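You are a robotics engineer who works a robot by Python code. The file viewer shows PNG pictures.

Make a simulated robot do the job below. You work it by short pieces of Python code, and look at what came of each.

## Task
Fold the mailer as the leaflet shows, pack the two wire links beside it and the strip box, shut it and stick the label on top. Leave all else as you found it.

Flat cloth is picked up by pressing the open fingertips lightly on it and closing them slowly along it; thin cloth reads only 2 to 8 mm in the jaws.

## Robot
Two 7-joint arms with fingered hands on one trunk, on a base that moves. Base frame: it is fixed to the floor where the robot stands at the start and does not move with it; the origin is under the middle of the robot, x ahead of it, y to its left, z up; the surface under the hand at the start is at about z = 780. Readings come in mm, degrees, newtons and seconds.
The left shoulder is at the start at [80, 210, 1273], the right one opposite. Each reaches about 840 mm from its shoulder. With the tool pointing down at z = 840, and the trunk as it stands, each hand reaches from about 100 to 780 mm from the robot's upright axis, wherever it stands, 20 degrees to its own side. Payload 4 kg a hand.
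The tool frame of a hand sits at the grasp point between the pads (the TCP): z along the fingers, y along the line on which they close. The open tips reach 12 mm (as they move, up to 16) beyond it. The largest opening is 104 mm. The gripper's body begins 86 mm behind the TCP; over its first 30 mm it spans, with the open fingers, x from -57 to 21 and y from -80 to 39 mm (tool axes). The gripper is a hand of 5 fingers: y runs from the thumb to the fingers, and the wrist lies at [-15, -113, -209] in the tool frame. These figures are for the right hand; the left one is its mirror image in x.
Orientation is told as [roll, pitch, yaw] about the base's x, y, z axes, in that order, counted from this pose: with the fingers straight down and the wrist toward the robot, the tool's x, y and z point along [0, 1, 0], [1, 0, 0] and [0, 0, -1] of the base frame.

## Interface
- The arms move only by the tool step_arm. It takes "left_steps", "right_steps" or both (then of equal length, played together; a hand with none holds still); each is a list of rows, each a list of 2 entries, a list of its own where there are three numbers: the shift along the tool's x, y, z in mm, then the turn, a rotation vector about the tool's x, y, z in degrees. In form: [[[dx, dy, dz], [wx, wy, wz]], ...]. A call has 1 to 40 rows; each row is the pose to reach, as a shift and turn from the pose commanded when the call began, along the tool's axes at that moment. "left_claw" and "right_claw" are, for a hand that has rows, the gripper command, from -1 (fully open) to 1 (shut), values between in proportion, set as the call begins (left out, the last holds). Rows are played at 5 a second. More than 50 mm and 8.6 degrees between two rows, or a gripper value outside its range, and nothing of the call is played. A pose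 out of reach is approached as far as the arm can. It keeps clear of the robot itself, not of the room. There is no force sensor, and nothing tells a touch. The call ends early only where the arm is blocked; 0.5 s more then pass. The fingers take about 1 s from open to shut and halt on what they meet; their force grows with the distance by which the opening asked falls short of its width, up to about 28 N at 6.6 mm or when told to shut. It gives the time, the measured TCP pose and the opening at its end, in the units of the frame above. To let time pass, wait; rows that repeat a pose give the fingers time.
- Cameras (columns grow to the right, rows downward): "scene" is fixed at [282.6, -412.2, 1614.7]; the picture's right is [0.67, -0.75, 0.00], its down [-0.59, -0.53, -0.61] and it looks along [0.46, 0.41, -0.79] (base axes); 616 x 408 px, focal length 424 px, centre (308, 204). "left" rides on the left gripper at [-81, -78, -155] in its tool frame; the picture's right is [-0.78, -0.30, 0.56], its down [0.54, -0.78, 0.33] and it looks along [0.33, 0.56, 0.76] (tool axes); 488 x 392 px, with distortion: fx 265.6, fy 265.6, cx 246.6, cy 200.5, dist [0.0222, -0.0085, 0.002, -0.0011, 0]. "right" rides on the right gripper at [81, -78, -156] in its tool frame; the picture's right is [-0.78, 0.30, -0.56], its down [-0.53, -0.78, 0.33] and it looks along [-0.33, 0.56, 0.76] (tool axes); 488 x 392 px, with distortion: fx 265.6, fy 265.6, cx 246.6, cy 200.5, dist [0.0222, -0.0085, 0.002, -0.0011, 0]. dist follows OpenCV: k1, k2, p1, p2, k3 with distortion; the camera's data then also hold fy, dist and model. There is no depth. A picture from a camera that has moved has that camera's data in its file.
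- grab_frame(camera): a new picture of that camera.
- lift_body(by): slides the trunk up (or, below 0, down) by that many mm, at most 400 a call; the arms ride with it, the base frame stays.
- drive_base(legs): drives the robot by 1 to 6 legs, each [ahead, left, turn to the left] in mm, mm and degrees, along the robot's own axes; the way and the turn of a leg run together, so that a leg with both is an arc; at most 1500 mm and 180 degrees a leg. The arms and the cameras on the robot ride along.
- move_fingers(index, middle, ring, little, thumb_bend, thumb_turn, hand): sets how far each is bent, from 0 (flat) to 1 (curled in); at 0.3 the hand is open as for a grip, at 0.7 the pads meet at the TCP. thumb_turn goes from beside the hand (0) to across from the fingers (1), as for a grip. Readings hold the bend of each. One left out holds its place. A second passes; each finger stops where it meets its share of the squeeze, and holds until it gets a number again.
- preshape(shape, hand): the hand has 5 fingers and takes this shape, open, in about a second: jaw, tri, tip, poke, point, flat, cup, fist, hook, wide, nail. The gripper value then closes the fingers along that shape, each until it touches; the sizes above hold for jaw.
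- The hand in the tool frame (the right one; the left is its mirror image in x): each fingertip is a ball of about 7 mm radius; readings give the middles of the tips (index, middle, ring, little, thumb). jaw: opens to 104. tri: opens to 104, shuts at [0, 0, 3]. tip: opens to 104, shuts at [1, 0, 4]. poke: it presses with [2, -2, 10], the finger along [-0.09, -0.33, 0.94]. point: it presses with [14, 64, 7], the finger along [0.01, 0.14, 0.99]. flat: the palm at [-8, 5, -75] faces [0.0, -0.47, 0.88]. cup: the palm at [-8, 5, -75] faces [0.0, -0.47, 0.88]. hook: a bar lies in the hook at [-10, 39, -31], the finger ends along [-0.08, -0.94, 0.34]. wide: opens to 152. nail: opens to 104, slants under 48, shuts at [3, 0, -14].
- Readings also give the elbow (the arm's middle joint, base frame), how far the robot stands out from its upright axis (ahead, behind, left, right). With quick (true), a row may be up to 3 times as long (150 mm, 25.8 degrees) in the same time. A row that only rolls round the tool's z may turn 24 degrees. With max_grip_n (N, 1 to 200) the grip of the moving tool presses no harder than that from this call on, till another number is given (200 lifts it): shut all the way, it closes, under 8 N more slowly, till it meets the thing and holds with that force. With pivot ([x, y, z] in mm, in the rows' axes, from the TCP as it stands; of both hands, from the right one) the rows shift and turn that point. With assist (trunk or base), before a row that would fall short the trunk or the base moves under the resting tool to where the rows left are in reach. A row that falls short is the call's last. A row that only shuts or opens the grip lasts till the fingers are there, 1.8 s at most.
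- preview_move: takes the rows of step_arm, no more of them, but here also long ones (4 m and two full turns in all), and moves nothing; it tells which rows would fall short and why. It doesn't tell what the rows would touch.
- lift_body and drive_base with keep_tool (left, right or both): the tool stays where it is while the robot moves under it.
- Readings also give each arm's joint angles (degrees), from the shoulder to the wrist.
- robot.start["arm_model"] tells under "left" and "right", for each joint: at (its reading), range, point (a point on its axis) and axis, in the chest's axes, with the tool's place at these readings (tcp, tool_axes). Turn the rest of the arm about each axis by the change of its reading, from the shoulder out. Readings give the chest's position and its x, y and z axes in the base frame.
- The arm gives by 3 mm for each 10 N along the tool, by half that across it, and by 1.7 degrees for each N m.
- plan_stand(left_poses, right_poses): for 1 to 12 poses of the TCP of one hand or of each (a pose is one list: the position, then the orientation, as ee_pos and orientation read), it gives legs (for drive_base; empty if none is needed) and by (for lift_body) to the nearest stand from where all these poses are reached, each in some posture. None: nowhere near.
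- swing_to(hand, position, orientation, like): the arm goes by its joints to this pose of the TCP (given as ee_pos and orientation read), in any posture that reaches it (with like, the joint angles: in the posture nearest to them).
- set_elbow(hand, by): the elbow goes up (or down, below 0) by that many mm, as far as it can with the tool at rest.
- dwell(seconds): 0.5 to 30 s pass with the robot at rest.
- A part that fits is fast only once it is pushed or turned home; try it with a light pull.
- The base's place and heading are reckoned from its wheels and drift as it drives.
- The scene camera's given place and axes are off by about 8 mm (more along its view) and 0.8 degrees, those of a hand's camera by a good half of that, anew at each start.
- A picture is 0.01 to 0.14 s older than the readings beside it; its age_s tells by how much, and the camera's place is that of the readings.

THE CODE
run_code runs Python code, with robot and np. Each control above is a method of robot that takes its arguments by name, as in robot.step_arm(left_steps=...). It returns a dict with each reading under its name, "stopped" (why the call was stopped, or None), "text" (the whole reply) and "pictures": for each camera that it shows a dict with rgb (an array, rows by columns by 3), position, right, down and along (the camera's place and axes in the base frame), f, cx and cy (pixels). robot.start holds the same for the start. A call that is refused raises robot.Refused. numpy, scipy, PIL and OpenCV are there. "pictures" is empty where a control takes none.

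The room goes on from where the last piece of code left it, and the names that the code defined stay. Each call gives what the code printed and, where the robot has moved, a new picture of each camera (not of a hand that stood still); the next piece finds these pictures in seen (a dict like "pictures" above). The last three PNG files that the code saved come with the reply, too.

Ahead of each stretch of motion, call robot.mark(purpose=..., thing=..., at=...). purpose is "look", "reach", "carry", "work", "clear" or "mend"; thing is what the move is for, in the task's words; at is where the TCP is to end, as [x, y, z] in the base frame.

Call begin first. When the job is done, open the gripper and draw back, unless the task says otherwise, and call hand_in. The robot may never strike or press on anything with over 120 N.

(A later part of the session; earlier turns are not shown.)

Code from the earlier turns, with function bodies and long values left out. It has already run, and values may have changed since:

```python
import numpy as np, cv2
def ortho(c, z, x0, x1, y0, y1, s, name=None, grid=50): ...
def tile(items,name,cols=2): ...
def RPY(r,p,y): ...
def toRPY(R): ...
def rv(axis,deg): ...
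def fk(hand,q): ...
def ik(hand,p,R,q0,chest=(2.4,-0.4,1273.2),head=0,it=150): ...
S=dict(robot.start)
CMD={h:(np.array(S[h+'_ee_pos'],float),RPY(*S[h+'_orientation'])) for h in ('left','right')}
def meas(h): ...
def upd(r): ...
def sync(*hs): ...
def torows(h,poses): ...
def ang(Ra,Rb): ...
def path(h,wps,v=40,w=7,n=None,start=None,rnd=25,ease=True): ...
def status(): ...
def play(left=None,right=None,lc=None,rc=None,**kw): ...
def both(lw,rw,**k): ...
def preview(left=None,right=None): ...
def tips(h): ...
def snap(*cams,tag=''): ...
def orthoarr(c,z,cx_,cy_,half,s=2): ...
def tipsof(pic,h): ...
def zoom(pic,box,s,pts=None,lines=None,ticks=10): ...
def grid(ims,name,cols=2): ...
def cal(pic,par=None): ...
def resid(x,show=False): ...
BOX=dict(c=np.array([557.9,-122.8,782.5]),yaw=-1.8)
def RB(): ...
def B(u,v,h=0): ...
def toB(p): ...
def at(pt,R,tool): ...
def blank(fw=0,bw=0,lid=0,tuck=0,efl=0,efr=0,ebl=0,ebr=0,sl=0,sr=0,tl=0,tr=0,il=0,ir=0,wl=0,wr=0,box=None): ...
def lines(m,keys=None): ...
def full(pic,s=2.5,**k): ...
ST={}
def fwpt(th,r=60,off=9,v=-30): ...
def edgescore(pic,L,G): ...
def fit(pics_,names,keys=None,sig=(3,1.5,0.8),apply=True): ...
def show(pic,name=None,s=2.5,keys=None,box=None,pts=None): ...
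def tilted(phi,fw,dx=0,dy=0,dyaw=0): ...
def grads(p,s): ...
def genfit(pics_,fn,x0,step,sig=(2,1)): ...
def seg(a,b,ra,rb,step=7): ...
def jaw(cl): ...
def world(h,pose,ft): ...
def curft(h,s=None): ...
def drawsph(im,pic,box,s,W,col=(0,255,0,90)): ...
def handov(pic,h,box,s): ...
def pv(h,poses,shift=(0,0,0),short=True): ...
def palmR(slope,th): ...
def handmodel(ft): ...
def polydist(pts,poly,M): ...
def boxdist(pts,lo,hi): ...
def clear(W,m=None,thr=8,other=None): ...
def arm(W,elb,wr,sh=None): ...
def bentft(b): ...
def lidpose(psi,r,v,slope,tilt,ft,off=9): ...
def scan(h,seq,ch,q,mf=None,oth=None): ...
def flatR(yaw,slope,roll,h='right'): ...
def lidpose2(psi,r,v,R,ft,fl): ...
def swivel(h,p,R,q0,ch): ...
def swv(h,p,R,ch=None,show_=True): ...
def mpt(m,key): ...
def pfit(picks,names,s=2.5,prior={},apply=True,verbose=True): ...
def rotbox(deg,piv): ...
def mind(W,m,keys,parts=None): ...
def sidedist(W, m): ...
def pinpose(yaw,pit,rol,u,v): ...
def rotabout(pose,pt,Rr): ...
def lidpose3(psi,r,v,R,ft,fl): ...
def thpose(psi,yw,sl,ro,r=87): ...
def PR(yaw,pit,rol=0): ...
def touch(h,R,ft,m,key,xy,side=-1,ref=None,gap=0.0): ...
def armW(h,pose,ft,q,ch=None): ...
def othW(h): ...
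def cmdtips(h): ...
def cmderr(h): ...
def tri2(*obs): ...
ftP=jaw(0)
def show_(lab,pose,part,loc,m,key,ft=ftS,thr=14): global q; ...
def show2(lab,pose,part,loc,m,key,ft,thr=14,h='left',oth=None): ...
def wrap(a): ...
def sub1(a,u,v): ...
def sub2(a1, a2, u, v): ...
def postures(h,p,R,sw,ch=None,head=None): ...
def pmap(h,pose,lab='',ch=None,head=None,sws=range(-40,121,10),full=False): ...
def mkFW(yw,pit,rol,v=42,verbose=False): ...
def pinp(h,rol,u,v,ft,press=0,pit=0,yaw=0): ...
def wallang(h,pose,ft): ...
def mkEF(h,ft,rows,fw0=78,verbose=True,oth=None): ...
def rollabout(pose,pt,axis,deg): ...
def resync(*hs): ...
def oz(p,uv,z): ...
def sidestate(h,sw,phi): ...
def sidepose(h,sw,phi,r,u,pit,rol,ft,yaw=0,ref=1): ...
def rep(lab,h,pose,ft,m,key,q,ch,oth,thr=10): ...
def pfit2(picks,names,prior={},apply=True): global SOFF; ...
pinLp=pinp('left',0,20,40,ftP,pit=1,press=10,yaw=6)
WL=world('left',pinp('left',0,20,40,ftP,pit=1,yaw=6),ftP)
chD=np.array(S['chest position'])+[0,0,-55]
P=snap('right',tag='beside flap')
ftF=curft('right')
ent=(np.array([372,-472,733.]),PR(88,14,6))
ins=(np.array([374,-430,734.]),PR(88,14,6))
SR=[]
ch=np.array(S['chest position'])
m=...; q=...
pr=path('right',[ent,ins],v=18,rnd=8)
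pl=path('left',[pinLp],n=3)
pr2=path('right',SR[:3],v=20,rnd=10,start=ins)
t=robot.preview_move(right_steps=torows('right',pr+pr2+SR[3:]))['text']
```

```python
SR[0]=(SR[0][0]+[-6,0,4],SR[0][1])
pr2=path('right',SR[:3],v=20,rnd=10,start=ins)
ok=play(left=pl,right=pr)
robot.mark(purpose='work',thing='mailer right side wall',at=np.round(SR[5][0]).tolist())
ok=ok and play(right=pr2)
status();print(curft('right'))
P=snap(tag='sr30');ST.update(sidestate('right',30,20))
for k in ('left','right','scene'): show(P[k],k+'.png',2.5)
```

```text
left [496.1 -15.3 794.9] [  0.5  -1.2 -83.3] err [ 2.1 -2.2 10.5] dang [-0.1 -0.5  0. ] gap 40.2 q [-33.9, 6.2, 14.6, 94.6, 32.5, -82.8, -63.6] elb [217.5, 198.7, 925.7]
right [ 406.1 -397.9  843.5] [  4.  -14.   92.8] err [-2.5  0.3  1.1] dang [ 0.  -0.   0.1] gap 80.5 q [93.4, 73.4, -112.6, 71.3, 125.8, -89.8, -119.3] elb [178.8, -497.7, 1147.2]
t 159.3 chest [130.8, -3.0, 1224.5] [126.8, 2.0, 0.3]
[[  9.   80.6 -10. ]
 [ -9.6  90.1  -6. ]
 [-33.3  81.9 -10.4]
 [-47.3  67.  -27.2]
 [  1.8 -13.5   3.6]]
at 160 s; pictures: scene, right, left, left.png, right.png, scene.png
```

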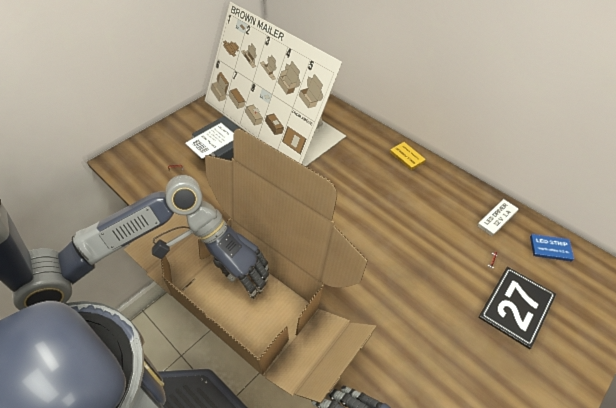

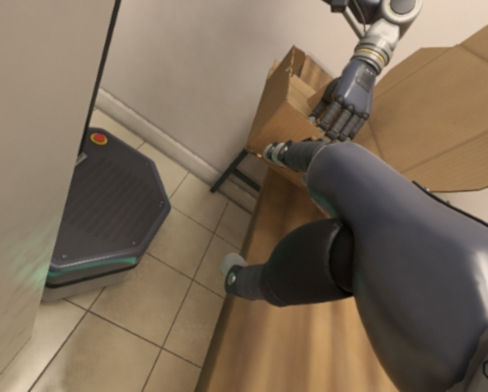

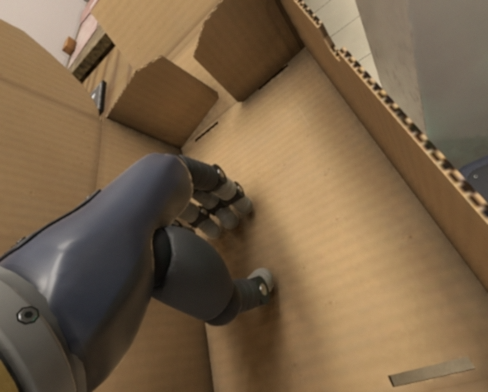

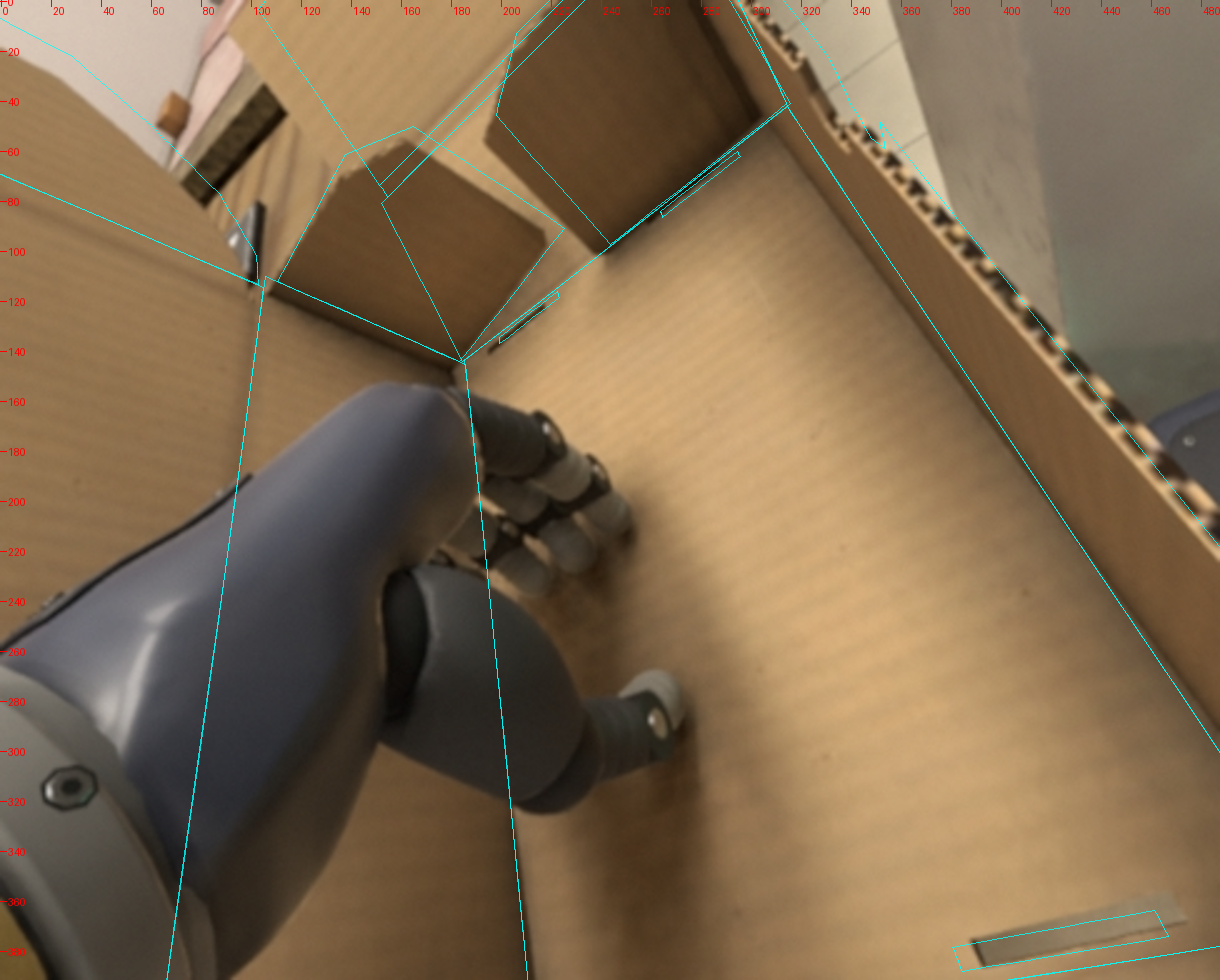

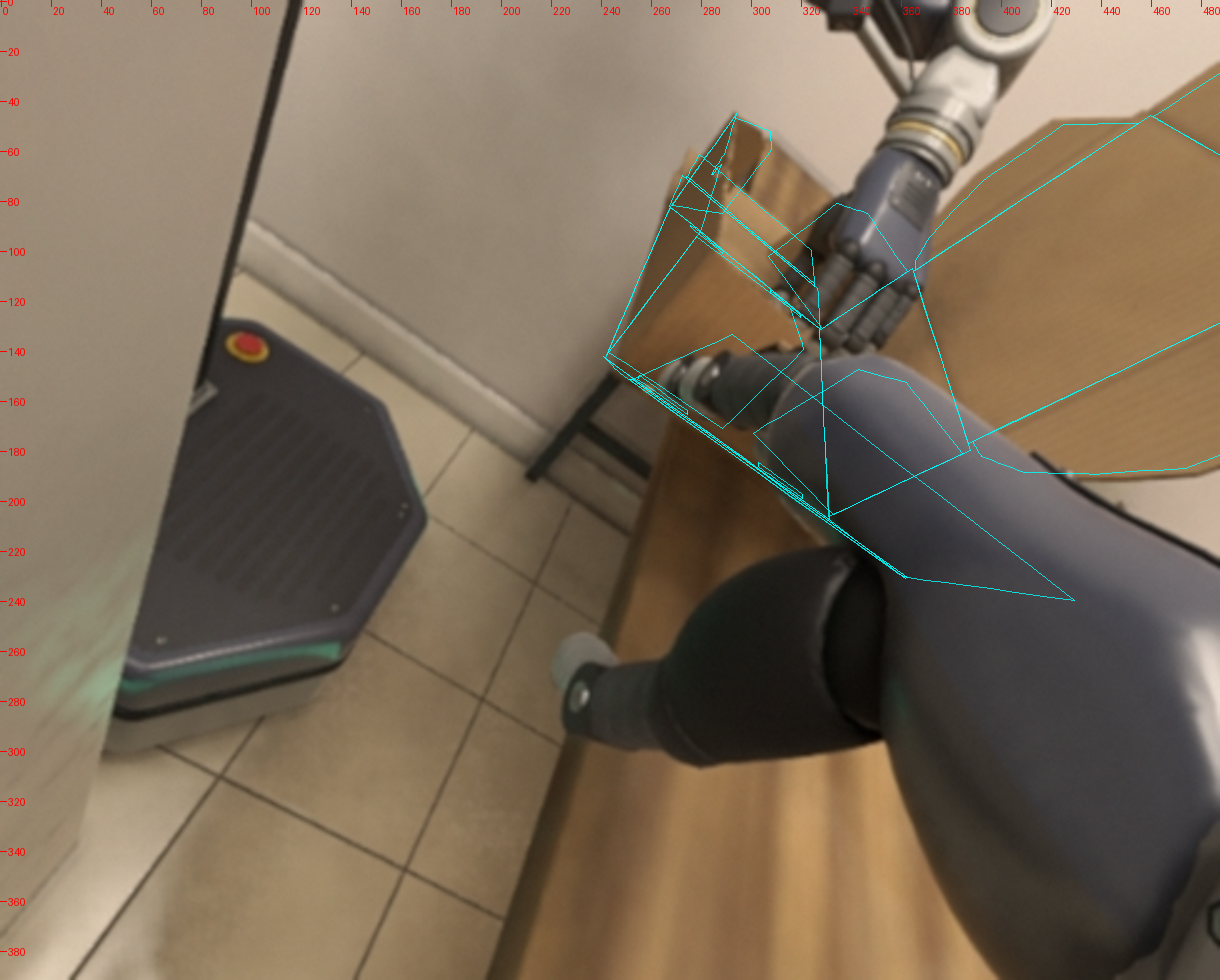

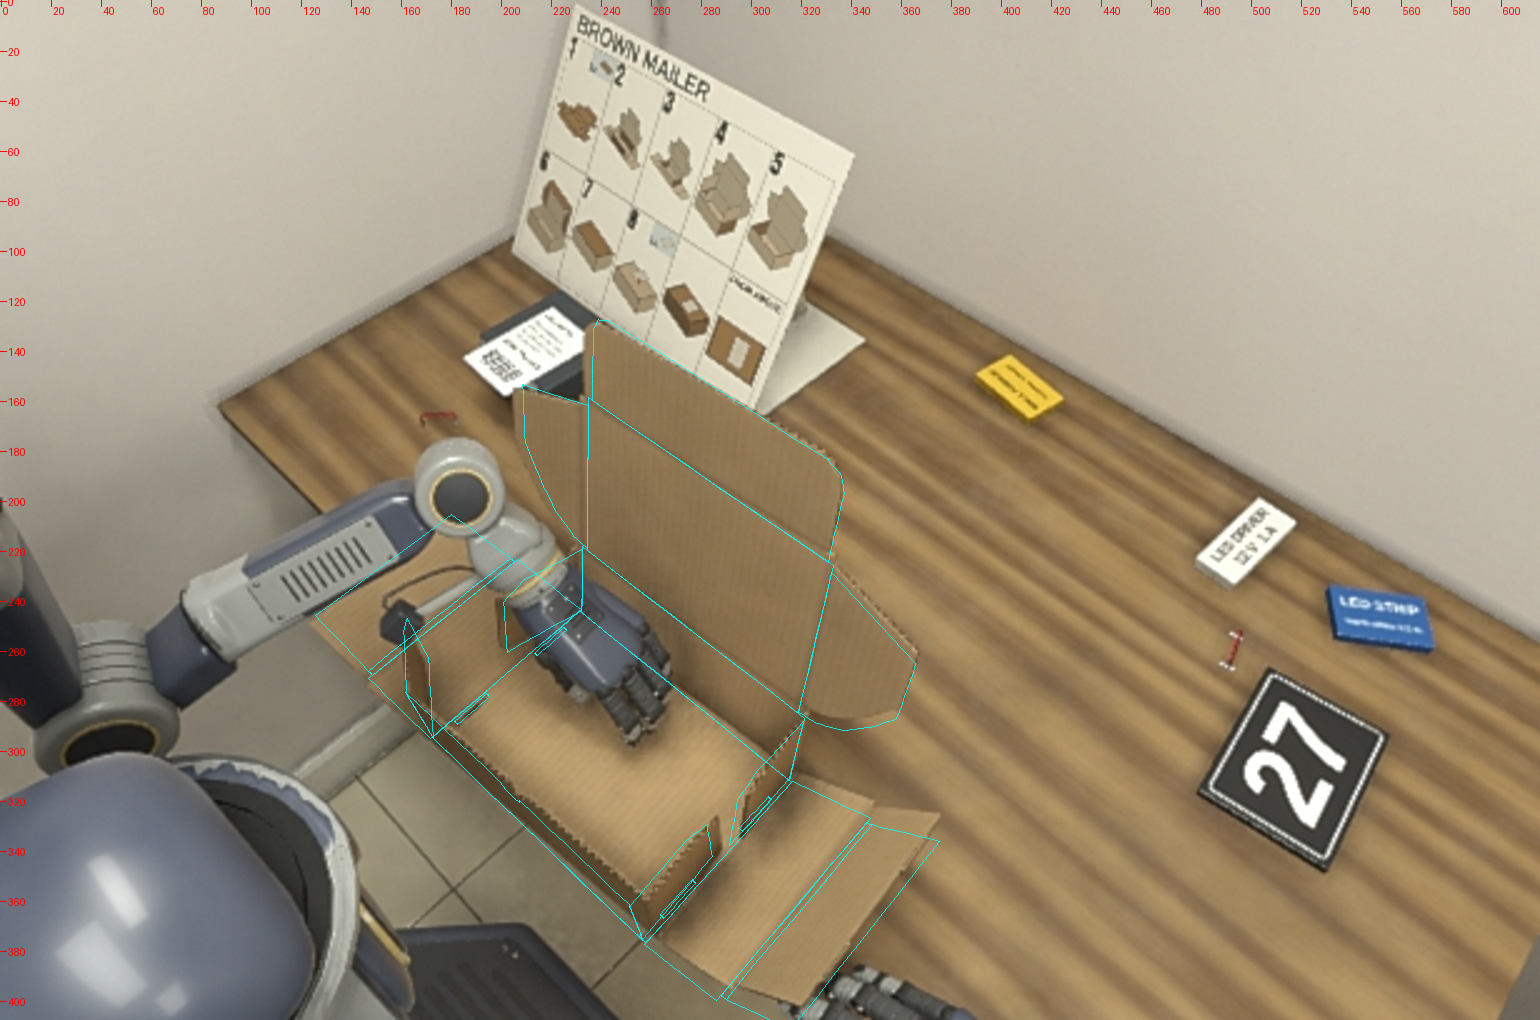

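```python
def fitside(h,picks,extra=['x','y','yaw'],prior={}):
    k=h[0];pr_={'t'+k:10,'i'+k:10};pr_.update(prior)
    pfit2(picks,extra+['s'+k,'t'+k,'i'+k],prior=pr_)
fitside('right',[(P['left'],{'slot-11':(516,328),('efr',1):(598,257),('base',0):(762,122),'slot1-1':(1078,932),('base',3):(455,370)}),
       (P['scene'],{('ir',2):(940,816),('sr',2):(876,802),('ir',1):(800,1005),('wr',5):(918,652),('wl',5):(515,390),('fw',1):(645,897)})],extra=['x','y','yaw','fw','bw'])
ftF=curft('right');WL=othW('left')
SR=[];q=S['right_joint angles'];ch=np.array(S['chest position'])
for sw,phi,r,u,pit,rol,yw in ((48,26,62,-24,14,2,1),(68,28,61,-8,14,0,0),(90,30,60,4,14,0,0)):
    pose,part,loc,m=sidepose('right',sw,phi,r,u,pit,rol,ftF,yw,ref=2)
    q=rep('%d/%d %s %s'%(sw,phi,part,np.round(loc)),'right',pose,ftF,m,'ir',q,ch,WL)
    SR.append(pose)
ok=play(right=path('right',SR,v=24,rnd=12))
status();print(curft('right'))
P=snap(tag='sr90');ST.update(sidestate('right',90,30))
for k in ('left','right','scene'): show(P[k],k+'.png',2.5)
```

```text
c [472.65 -52.08 782.5 ] yaw 3.3 tilt [0 0] scene off [ 1.  -2.7] {'fw': 89.6, 'bw': 79.5, 'lid': 0.0, 'wr': 1.0, 'ebr': 86.4, 'efl': 35.0, 'ebl': 84.0, 'efr': 92.2, 'sr': 32.0, 'tr': 11.3, 'ir': 11.7}
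rms 1.13 []
48/26 middle [-48. -58.  -9.] [ 434. -359.  881.] [  92   75 -108   80  127  -87 -111] 0 [ 184. -503. 1153.] [ 468. -517. 1056.] 
68/28 middle [-32. -60.  -9.] [ 446. -307.  905.] [  92   75 -106   91  126  -81 -102] 0 [ 180. -502. 1152.] [ 470. -467. 1081.] 
90/30 middle [-20. -63.  -8.] [ 454. -244.  910.] [  89   72 -105   99  121  -74  -91] 0 [ 198. -499. 1135.] [ 478. -404. 1085.] 
left [494.9 -11.7 795. ] [  0.6  -0.6 -83.2] err [ 0.9  1.4 10.6] dang [ 0.5 -0.5  0.1] gap 56.1 q [-34.0, 6.5, 14.5, 94.9, 31.6, -83.5, -63.0] elb [217.5, 198.7, 925.7]
right [ 451.3 -244.6  910.4] [  0.  -14.1  93.5] err [-3.  -0.4  0.8] dang [0.1 0.  0.2] gap 79.6 q [88.4, 76.3, -108.7, 99.9, 126.3, -70.4, -94.4] elb [203.2, -503.9, 1158.8]
t 162.1 chest [130.6, -2.2, 1226.0] [126.8, 2.0, 0.3]
[[  9.   80.6 -10. ]
 [-10.5  96.4 -10.3]
 [-31.3  86.  -12.7]
 [-47.3  67.  -27.2]
 [  2.4 -11.6   2.8]]
at 162 s; pictures: scene, right, left, left.png, right.png, scene.png
```

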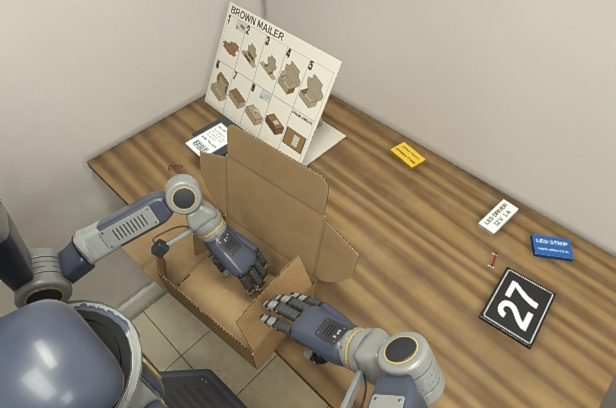

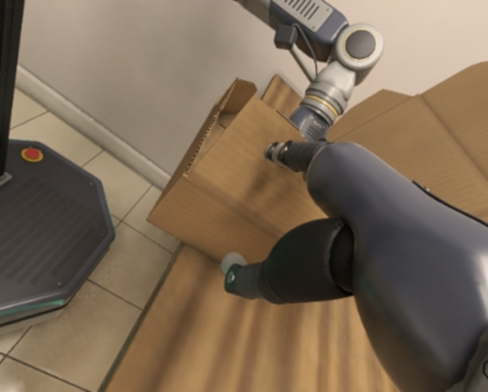

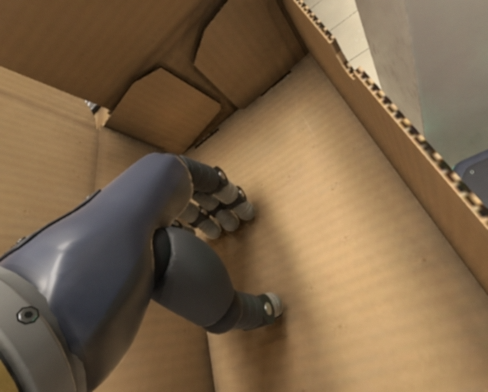

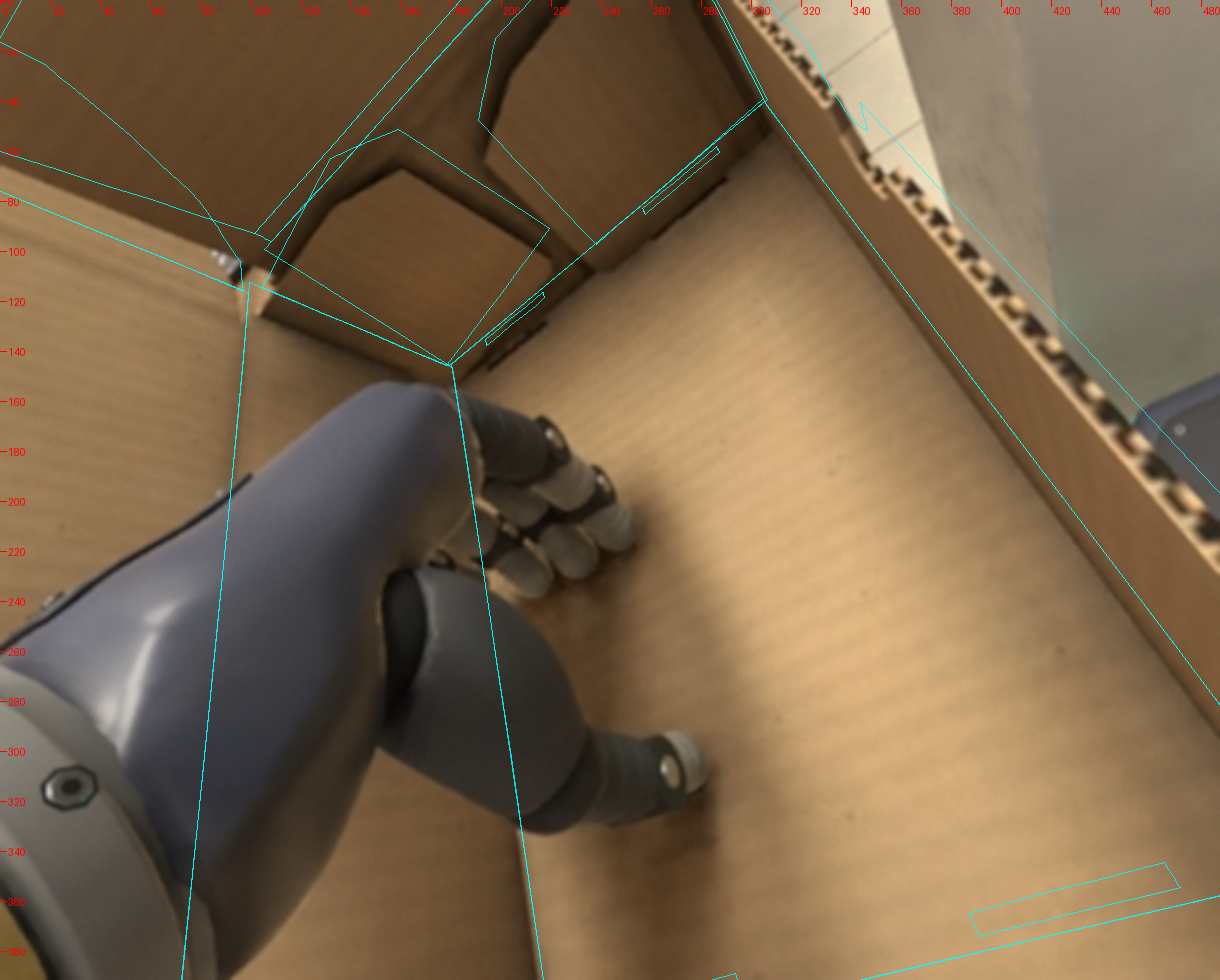

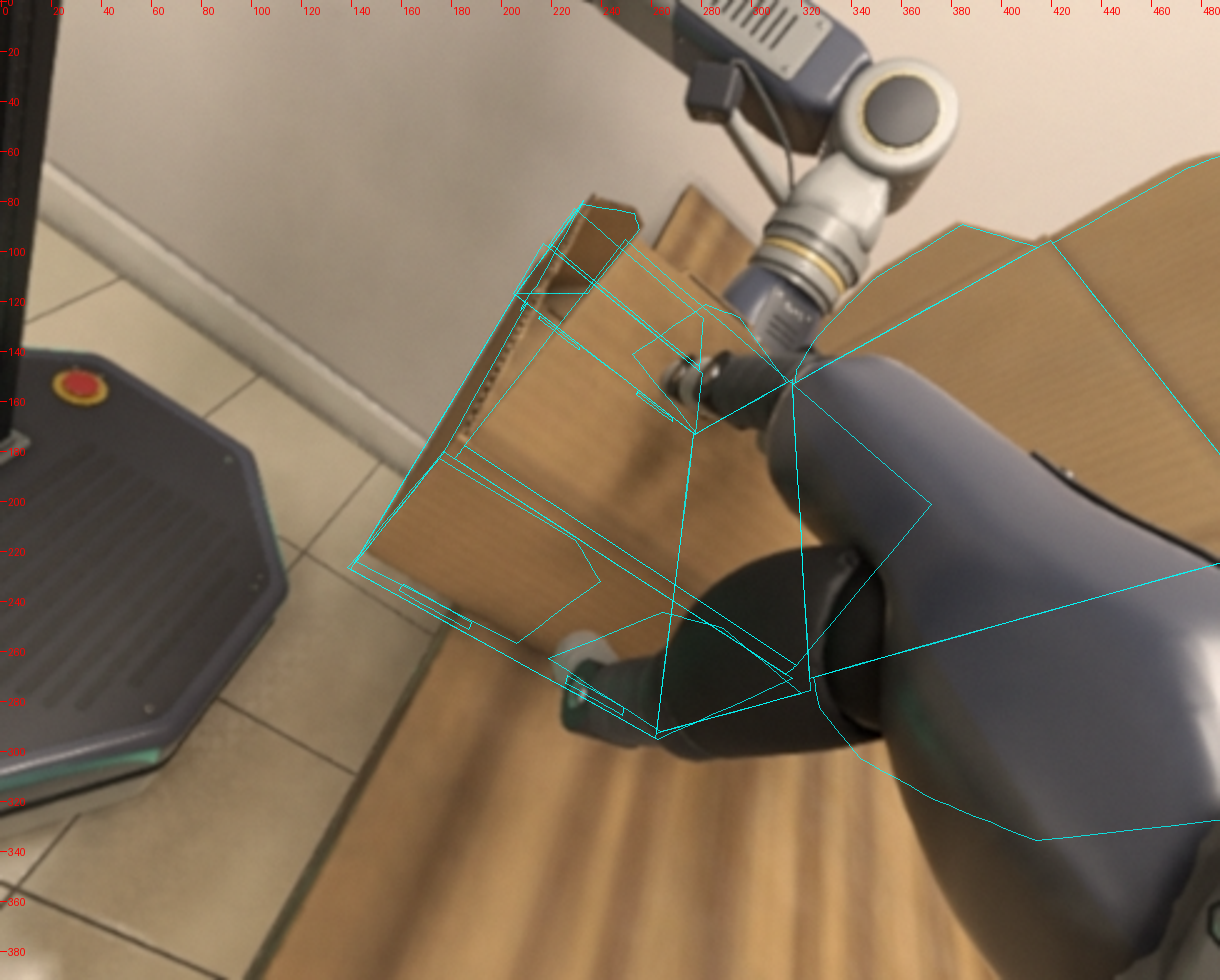

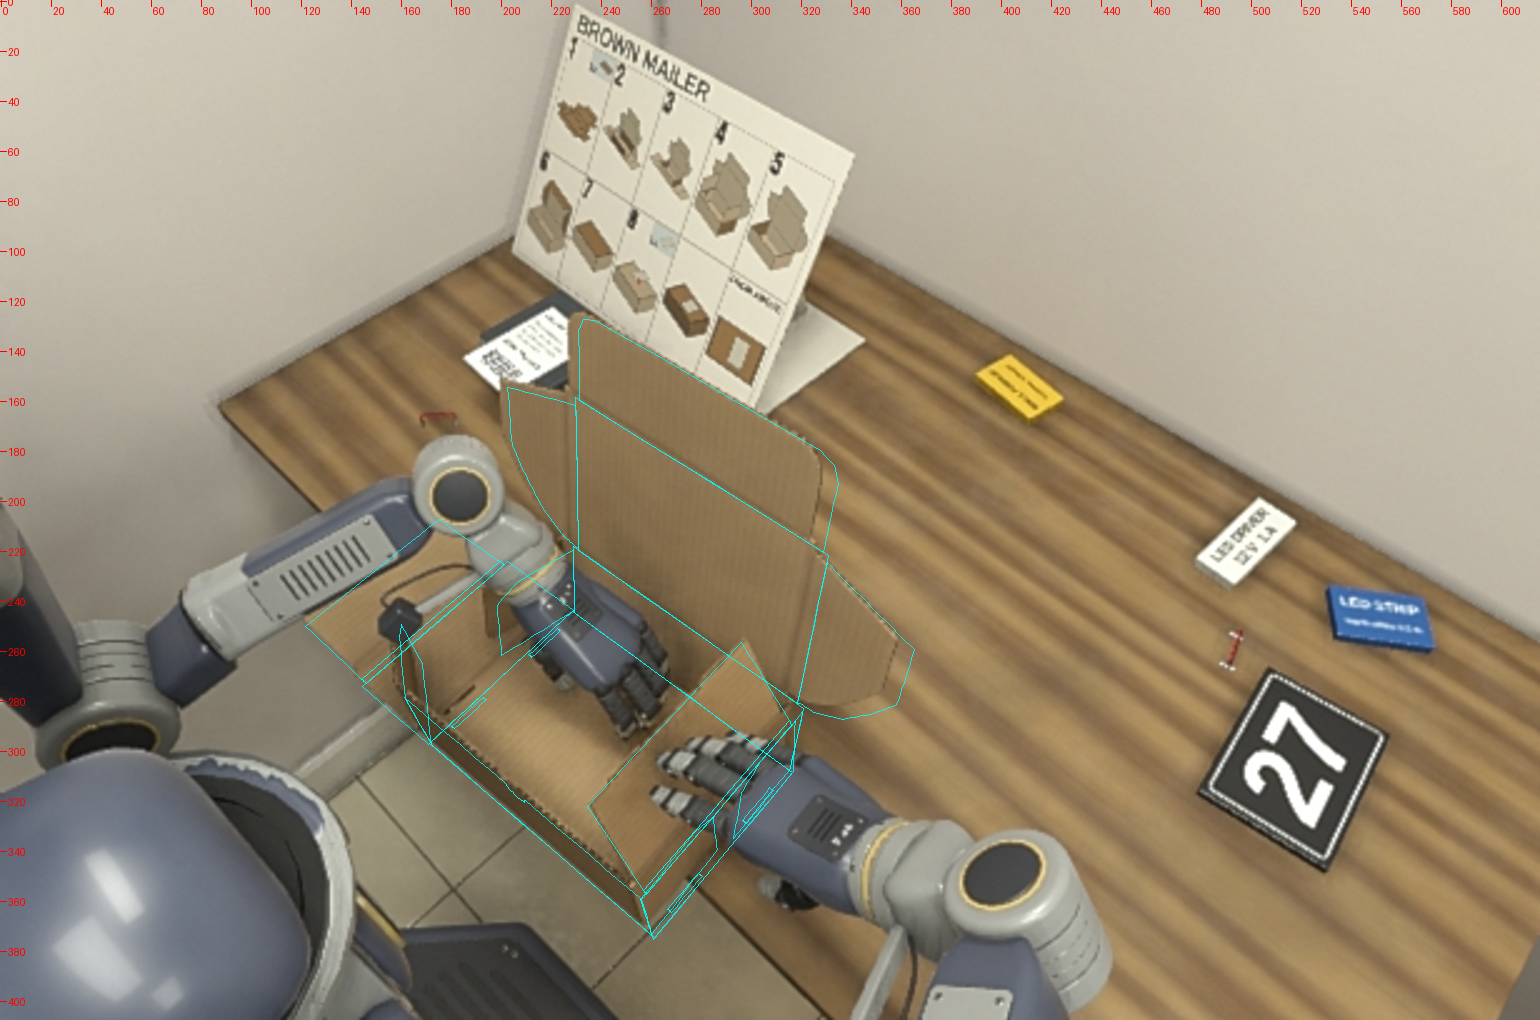

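```python
fitside('right',[(P['left'],{'slot-11':(517,346),'slot-1-1':(690,210),('base',0):(772,130),('fw',2):(838,105),('fw',6):(897,180)}),
       (P['right'],{('base',0):(364,553),('ir',1):(628,238)}),
       (P['scene'],{('ir',2):(744,640),('ir',1):(591,805),('wr',5):(897,643),('wl',5):(501,379),'slot1-1':(461,697)})],extra=['x','y','yaw','fw','bw'])
ftF=curft('right');WL=othW('left')
SR=[];q=S['right_joint angles'];ch=np.array(S['chest position'])
for sw,phi,r,u,pit,rol,yw in ((91,45,60,4,14,0,0),(91,65,59,4,14,0,0),(91,85,58,4,13,0,0),(91,103,58,4,11,0,0)):
    pose,part,loc,m=sidepose('right',sw,phi,r,u,pit,rol,ftF,yw,ref=2)
    q=rep('%d/%d %s %s'%(sw,phi,part,np.round(loc)),'right',pose,ftF,m,'ir',q,ch,WL)
    SR.append(pose);print('   TCP box',np.round(toB(pose[0])))
```

```text
c [475.05 -34.51 782.5 ] yaw 2.4 tilt [0 0] scene off [ 0.7 -3.2] {'fw': 89.2, 'bw': 80.5, 'lid': 0.0, 'wr': 1.0, 'ebr': 86.4, 'efl': 35.0, 'ebl': 84.0, 'efr': 92.2, 'sr': 81.5, 'tr': 19.1, 'ir': 19.1}
rms 1.5 [('left', ('base', 0), [3.0, -0.2]), ('right', ('base', 0), [3.4, -5.2])]
91/45 middle [-17. -68.  -9.] [ 455. -210.  898.] [  85   74 -111  102  123  -64  -90] 0 [ 217. -501. 1148.] [ 477. -370. 1074.] 
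   TCP box [ -27. -174.  116.]
91/65 middle [-17. -69.  -8.] [ 454. -192.  880.] [  83   71 -113  102  120  -61  -89] 0 [ 225. -497. 1136.] [ 476. -352. 1056.] 
   TCP box [ -27. -157.   98.]
91/85 index [-36. -53.  -9.] [ 454. -184.  862.] [  82   69 -115  101  117  -59  -88] 0 [ 231. -493. 1126.] [ 476. -341. 1040.] 
   TCP box [ -27. -148.   79.]
91/103 index [-36. -54.  -8.] [ 454. -182.  846.] [  81   68 -116  101  114  -57  -87] 0 [ 237. -491. 1121.] [ 475. -332. 1030.] 
   TCP box [ -27. -146.   64.]
at 162 s; pictures: none, as the robot has not moved
```

```python
print(toB(meas('left')[0]))
for ft_,nm in ((curft('left'),'now'),(jaw(0.7),'shut')):
    W=world('left',meas('left'),ft_);out=[]
    for phi in (60,75,90,105,120,135,150):
        m=blank(**{**ST,**sidestate('right',91,phi)})
        A=np.vstack(list(W.values()));poly=m['ir'].copy()
        d=(poly[1]-poly[0]);d[:]=m['_ir'][:3,1]*-5;poly[1]+=d;poly[2]+=d
        out.append(round(float((polydist(A[:,:3],poly,m['_ir'])-A[:,3]-1.5).min())))
    print(nm,out)
```

```text
[20.8  21.95 12.5 ]
now [52, 29, 16, 10, 3, 22, 46]
shut [52, 29, 16, 16, 15, 28, 51]
at 162 s; pictures: none, as the robot has not moved
```

```python
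robot.mark(purpose='work',thing='mailer right roll flap',at=np.round(SR[-1][0]).tolist())
pr=path('right',SR,v=20,rnd=10)
pl=path('left',[(CMD['left'][0]+[0,0,-3],CMD['left'][1])],n=2)
ok=play(left=pl,right=pr,lc=0.7)
status();print(curft('right'),curft('left'))
P=snap(tag='sr103');ST.update(sidestate('right',90,103))
for k in ('left','right','scene'): show(P[k],k+'.png',2.5)
```

```text
left [497.  -13.1 793.7] [  0.7  -0.7 -83.2] err [ 3.   0.  12.3] dang [ 0.4 -0.7  0.1] gap 49.1 q [-33.9, 6.6, 14.5, 94.3, 31.7, -83.2, -63.4] elb [217.7, 197.2, 925.3]
right [ 452.7 -178.1  850.2] [ -0.2 -11.6  92.6] err [-1.3  3.6  3.8] dang [ 0.6 -0.2  0.1] gap 85.4 q [81.1, 69.3, -117.8, 101.5, 115.7, -55.0, -88.1] elb [239.1, -493.2, 1129.3]
t 164.0 chest [130.9, -0.4, 1228.0] [126.8, 1.9, 0.3]
[[  9.   86.  -13.6]
 [-10.7  91.4  -6.5]
 [-30.8  84.8 -12.3]
 [-47.3  67.  -27.2]
 [  2.6 -13.4   3.4]] [[  5.9  34.    4. ]
 [-10.5  31.9   3.8]
 [-27.   34.3   0.1]
 [-43.3  36.  -11.8]
 [  1.  -30.8   3.1]]
at 165 s; pictures: scene, right, left, left.png, right.png, scene.png
```

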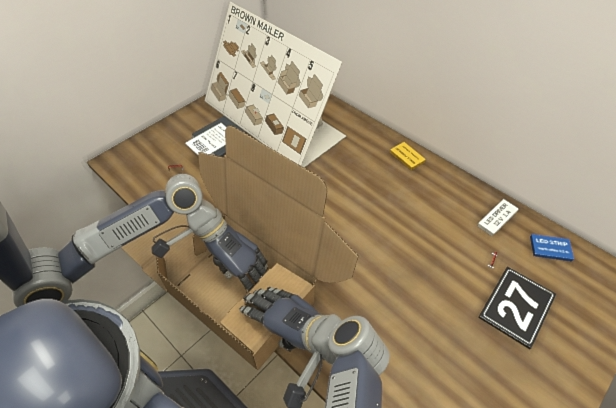

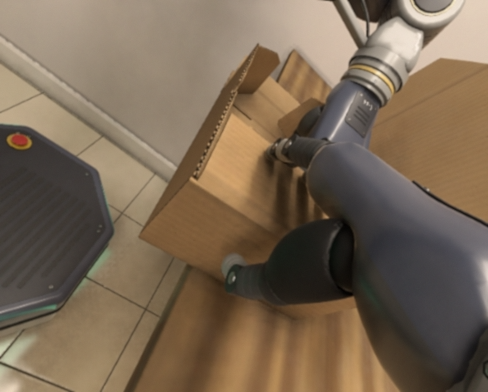

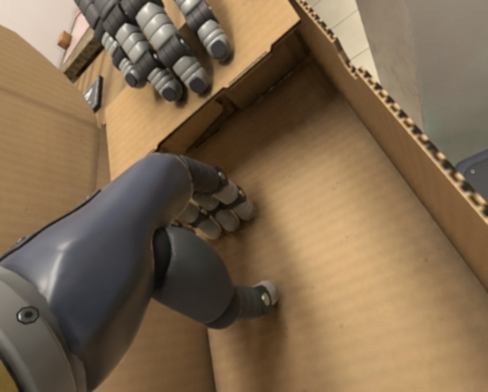

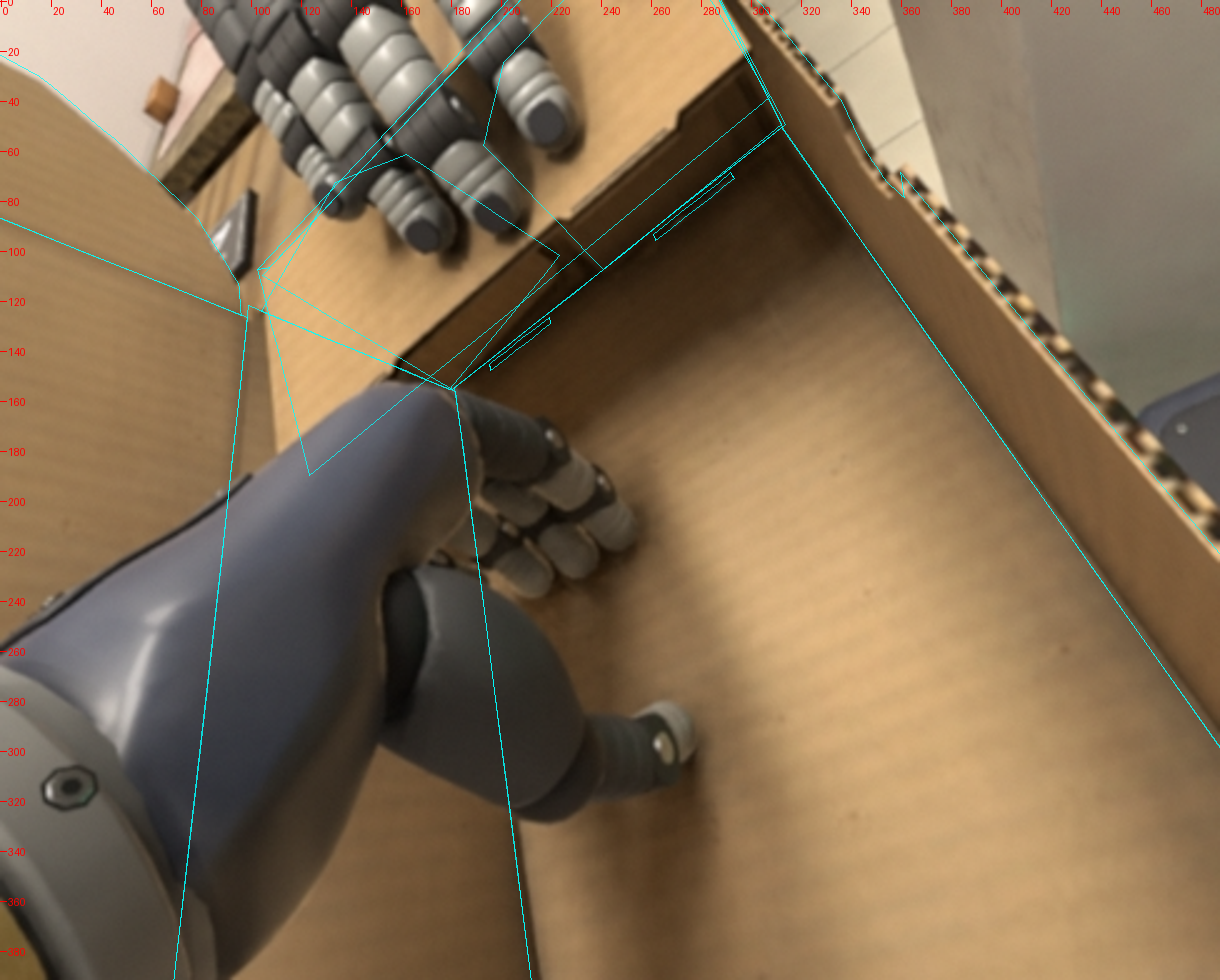

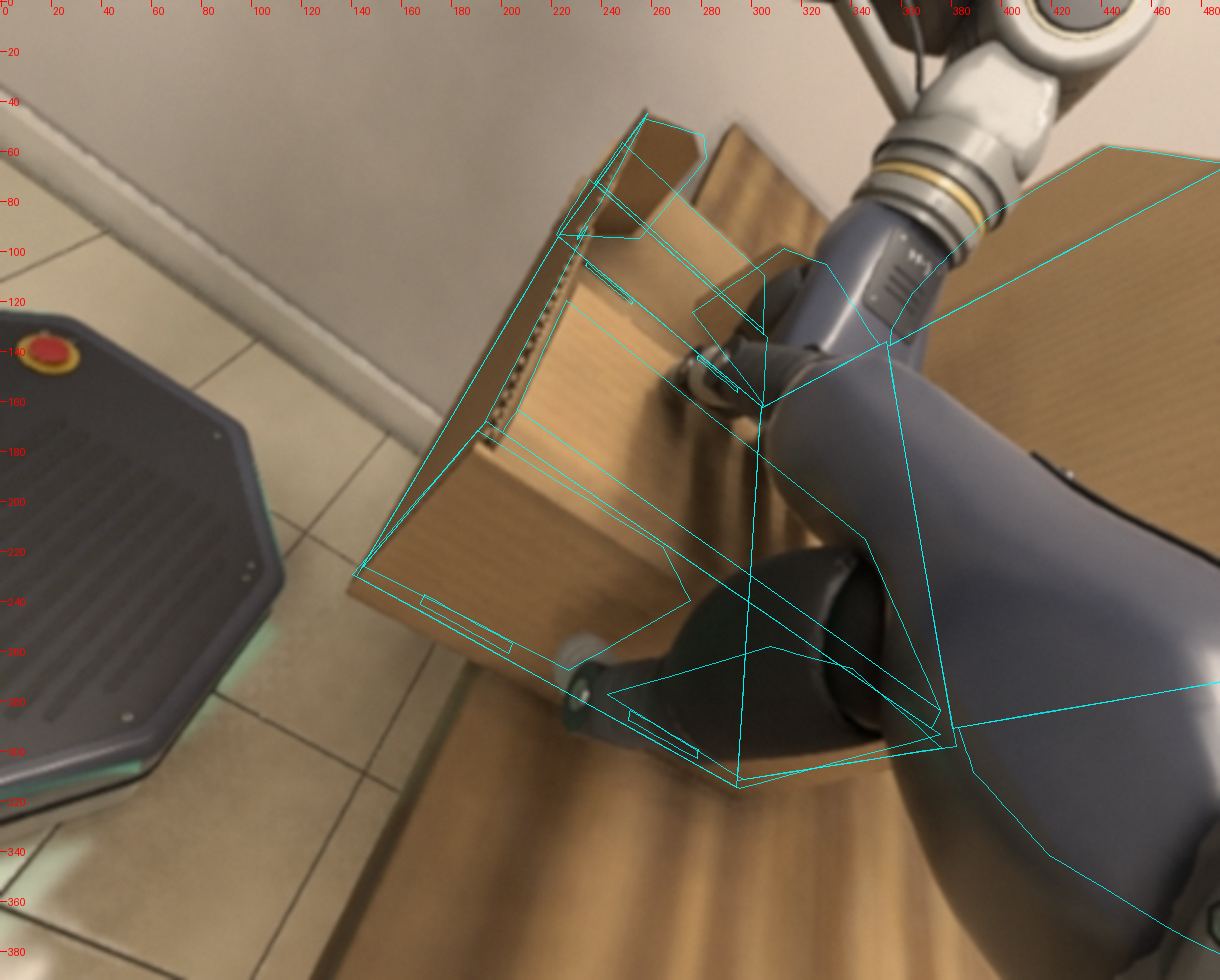

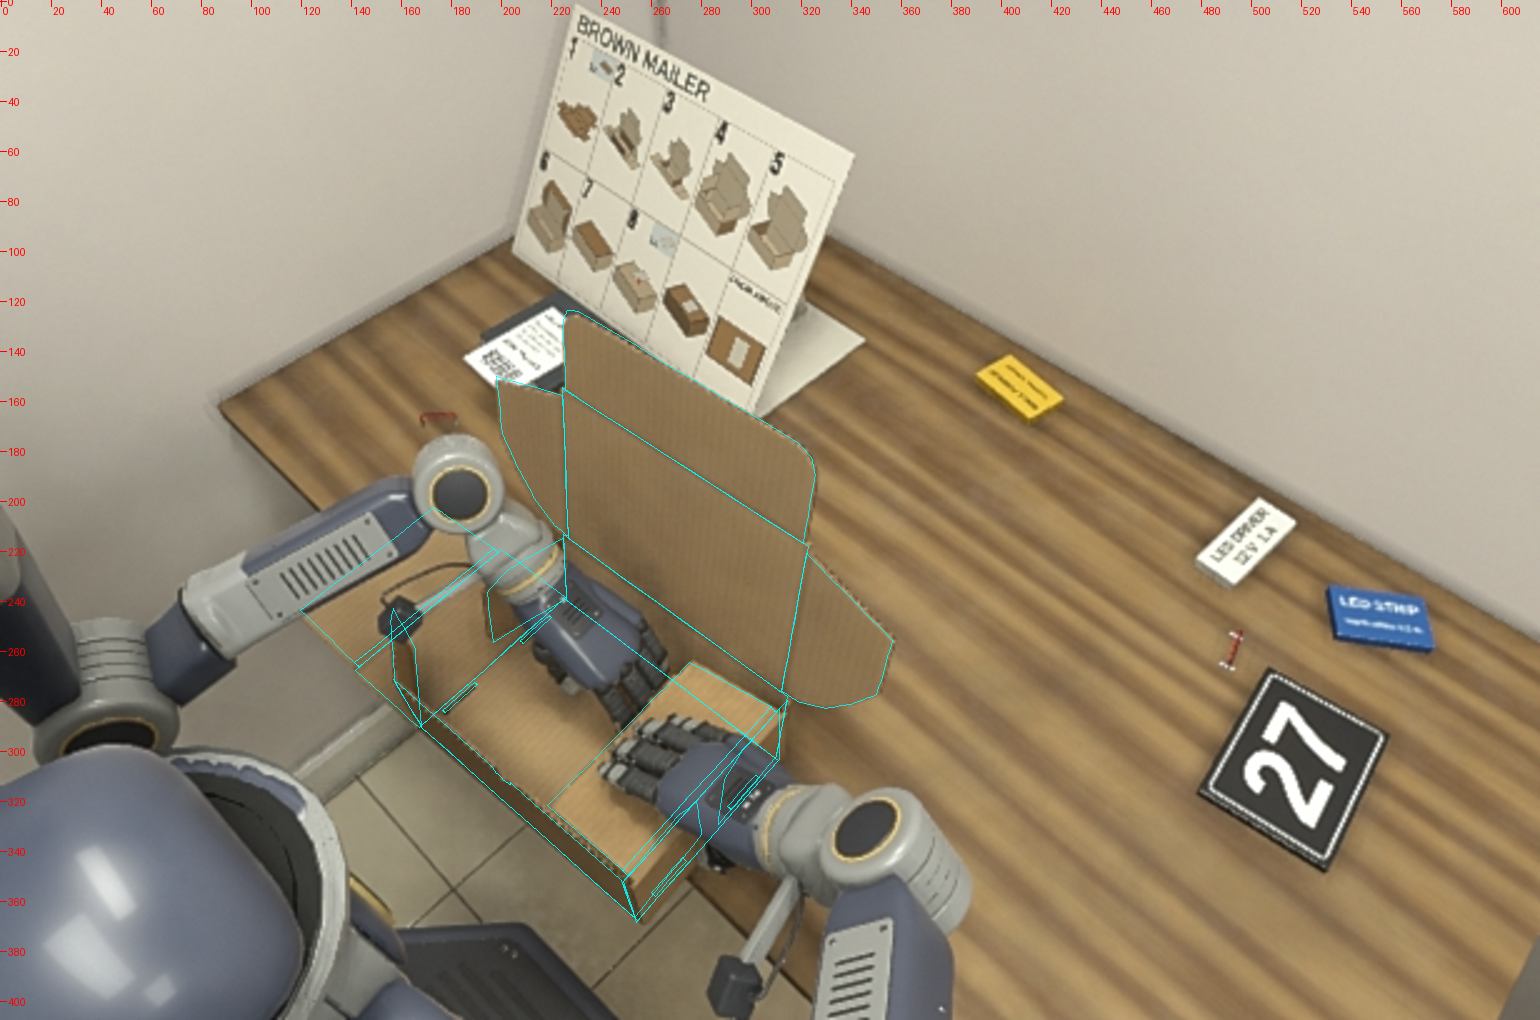

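```python
fitside('right',[(P['left'],{'slot-1-1':(693,210),('base',0):(775,132),('fw',2):(838,105),('fw',6):(897,180),('ir',1):(750,52)}),
       (P['right'],{('base',0):(348,593),('sr',1):(476,445),('ir',1):(580,283)}),
       (P['scene'],{('ir',2):(696,661),('sr',2):(786,712),('wr',5):(895,640),('wl',5):(498,380),'slot1-1':(461,697)})],extra=['x','y','yaw','fw','bw'])
print(toB(meas('left')[0]),toB(meas('right')[0]),[np.round(toB(t)) for t in tips('right')])
W=world('left',meas('left'),curft('left'));out=[]
for phi in (90,105,112,120,128,135,150):
    m=blank(**{**ST,**sidestate('right',90,phi)})
    A=np.vstack(list(W.values()));poly=m['ir'].copy();d=m['_ir'][:3,1]*-5;poly[1]+=d;poly[2]+=d
    out.append(round(float((polydist(A[:,:3],poly,m['_ir'])-A[:,3]-1.5).min())))
print(out)
zoom(cal(P['right']),(120,90,320,260),6).save('right.png')
```

```text
c [474.2  -33.53 782.5 ] yaw 2.9 tilt [0 0] scene off [ 1.3 -2.9] {'fw': 90.3, 'bw': 80.6, 'lid': 0.0, 'wr': 1.0, 'ebr': 86.4, 'efl': 35.0, 'ebl': 84.0, 'efr': 92.2, 'sr': 86.2, 'tr': 55.6, 'ir': 44.9}
rms 1.9 [('left', ('base', 0), [2.6, -1.6]), ('right', ('base', 0), [3.9, -6.9]), ('right', ('sr', 1), [1.2, -3.2])]
[23.79 19.27 11.2 ] [ -28.68 -143.32   67.7 ] [array([-37., -62.,  98.]), array([-18., -55.,  92.]), array([  2., -63.,  97.]), array([ 19., -83., 108.]), array([ -31., -156.,   62.])]
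[16, 11, 6, 2, 9, 19, 43]
at 165 s; pictures: right.png
```

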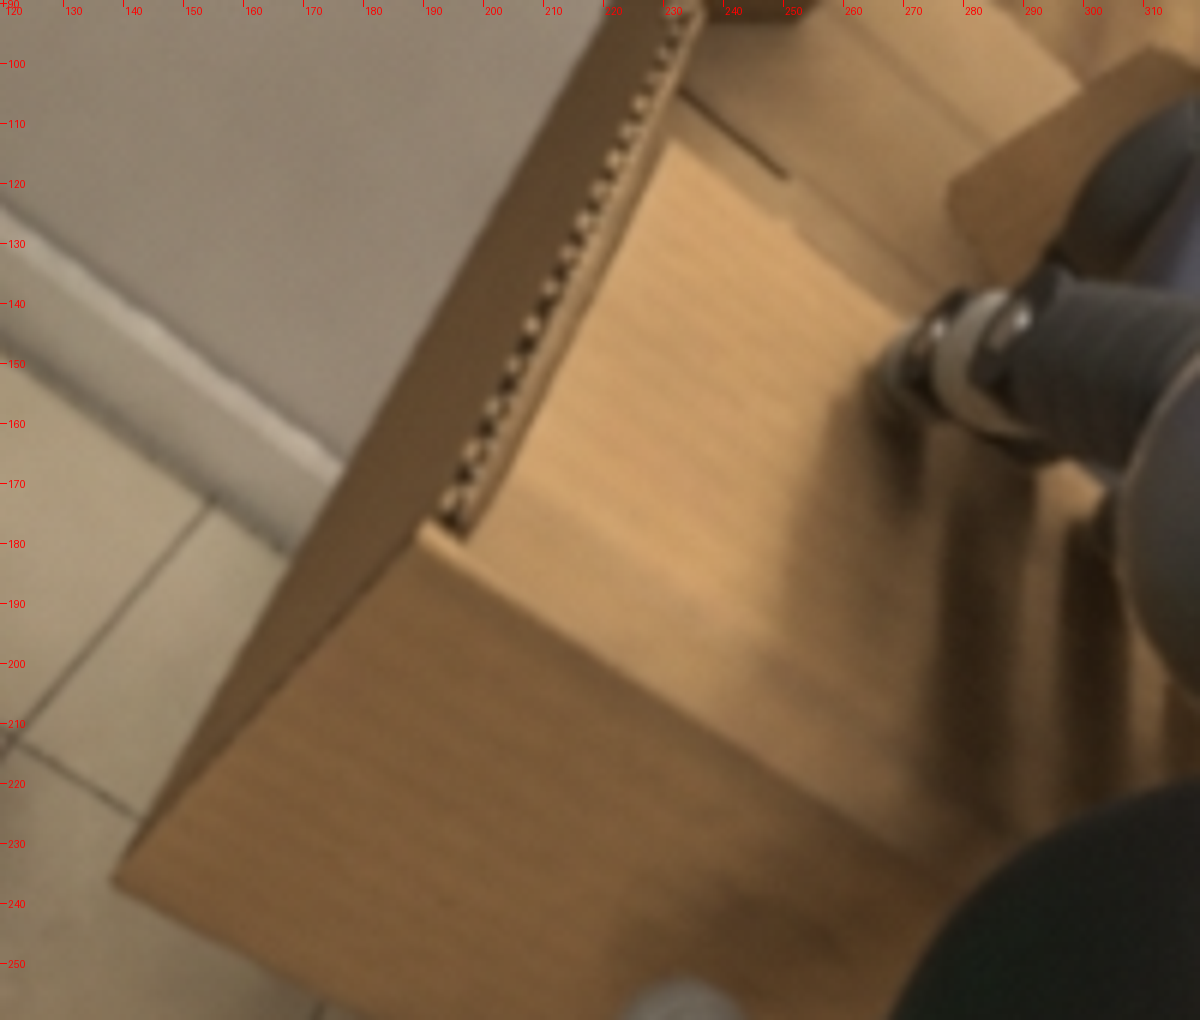

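```python
pL0,RL0=CMD['left']
a=(pL0+[0,0,14],RL0);b=(pL0+RB()@[0,20,14],RL0);c_=(pL0+RB()@[0,20,7],RL0)
ok=play(left=[a,b,c_],lc=0.7)
print(curft('left'),toB(meas('left')[0]))
yb=BOX['yaw']
rows=[(B(-27,v,h),PR(90+yb,pt,0)) for v,h,pt in ((-138,61,10),(-131,56,9),(-128,51,7),(-127.5,47,5),(-127.5,44,4),(-127.5,42,3),(-127.5,42,3))]
ok=ok and play(right=rows,rc=1.0)
status();print(curft('right'))
P=snap(tag='sr pinch');ST.update(sidestate('right',90,180))
for k in ('left','right','scene'): show(P[k],k+'.png',2.5)
```

```text
[[  6.1  33.5   3.7]
 [-10.7  32.8   4.6]
 [-27.   34.3   0.1]
 [-43.3  36.  -11.8]
 [  0.2 -25.4   1.5]] [21.09 37.33 13.1 ]
left [493.1   7.7 795.3] [  0.3  -0.4 -83.1] err [0.1 0.9 6.9] dang [ 0.6 -0.2  0.2] gap 55.4 q [-31.9, 4.7, 15.7, 96.0, 32.8, -84.9, -65.9] elb [211.2, 203.5, 926.5]
right [ 451.7 -158.6  831.3] [-0.4 -4.2 93.1] err [-1.9  3.6  6.8] dang [ 1.2 -0.3  0.2] gap 80.5 q [72.9, 71.3, -121.6, 104.5, 105.6, -45.9, -75.6] elb [283.7, -488.0, 1142.4]
t 168.3 chest [130.7, -0.4, 1229.3] [126.8, 2.0, 0.3]
[[  5.9  49.8   3.5]
 [-11.1  52.    4.8]
 [-27.7  47.3  -0.2]
 [-43.1  46.6 -14.5]
 [ -0.2 -39.1   4. ]]
at 170 s; pictures: scene, right, left, left.png, right.png, scene.png
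```

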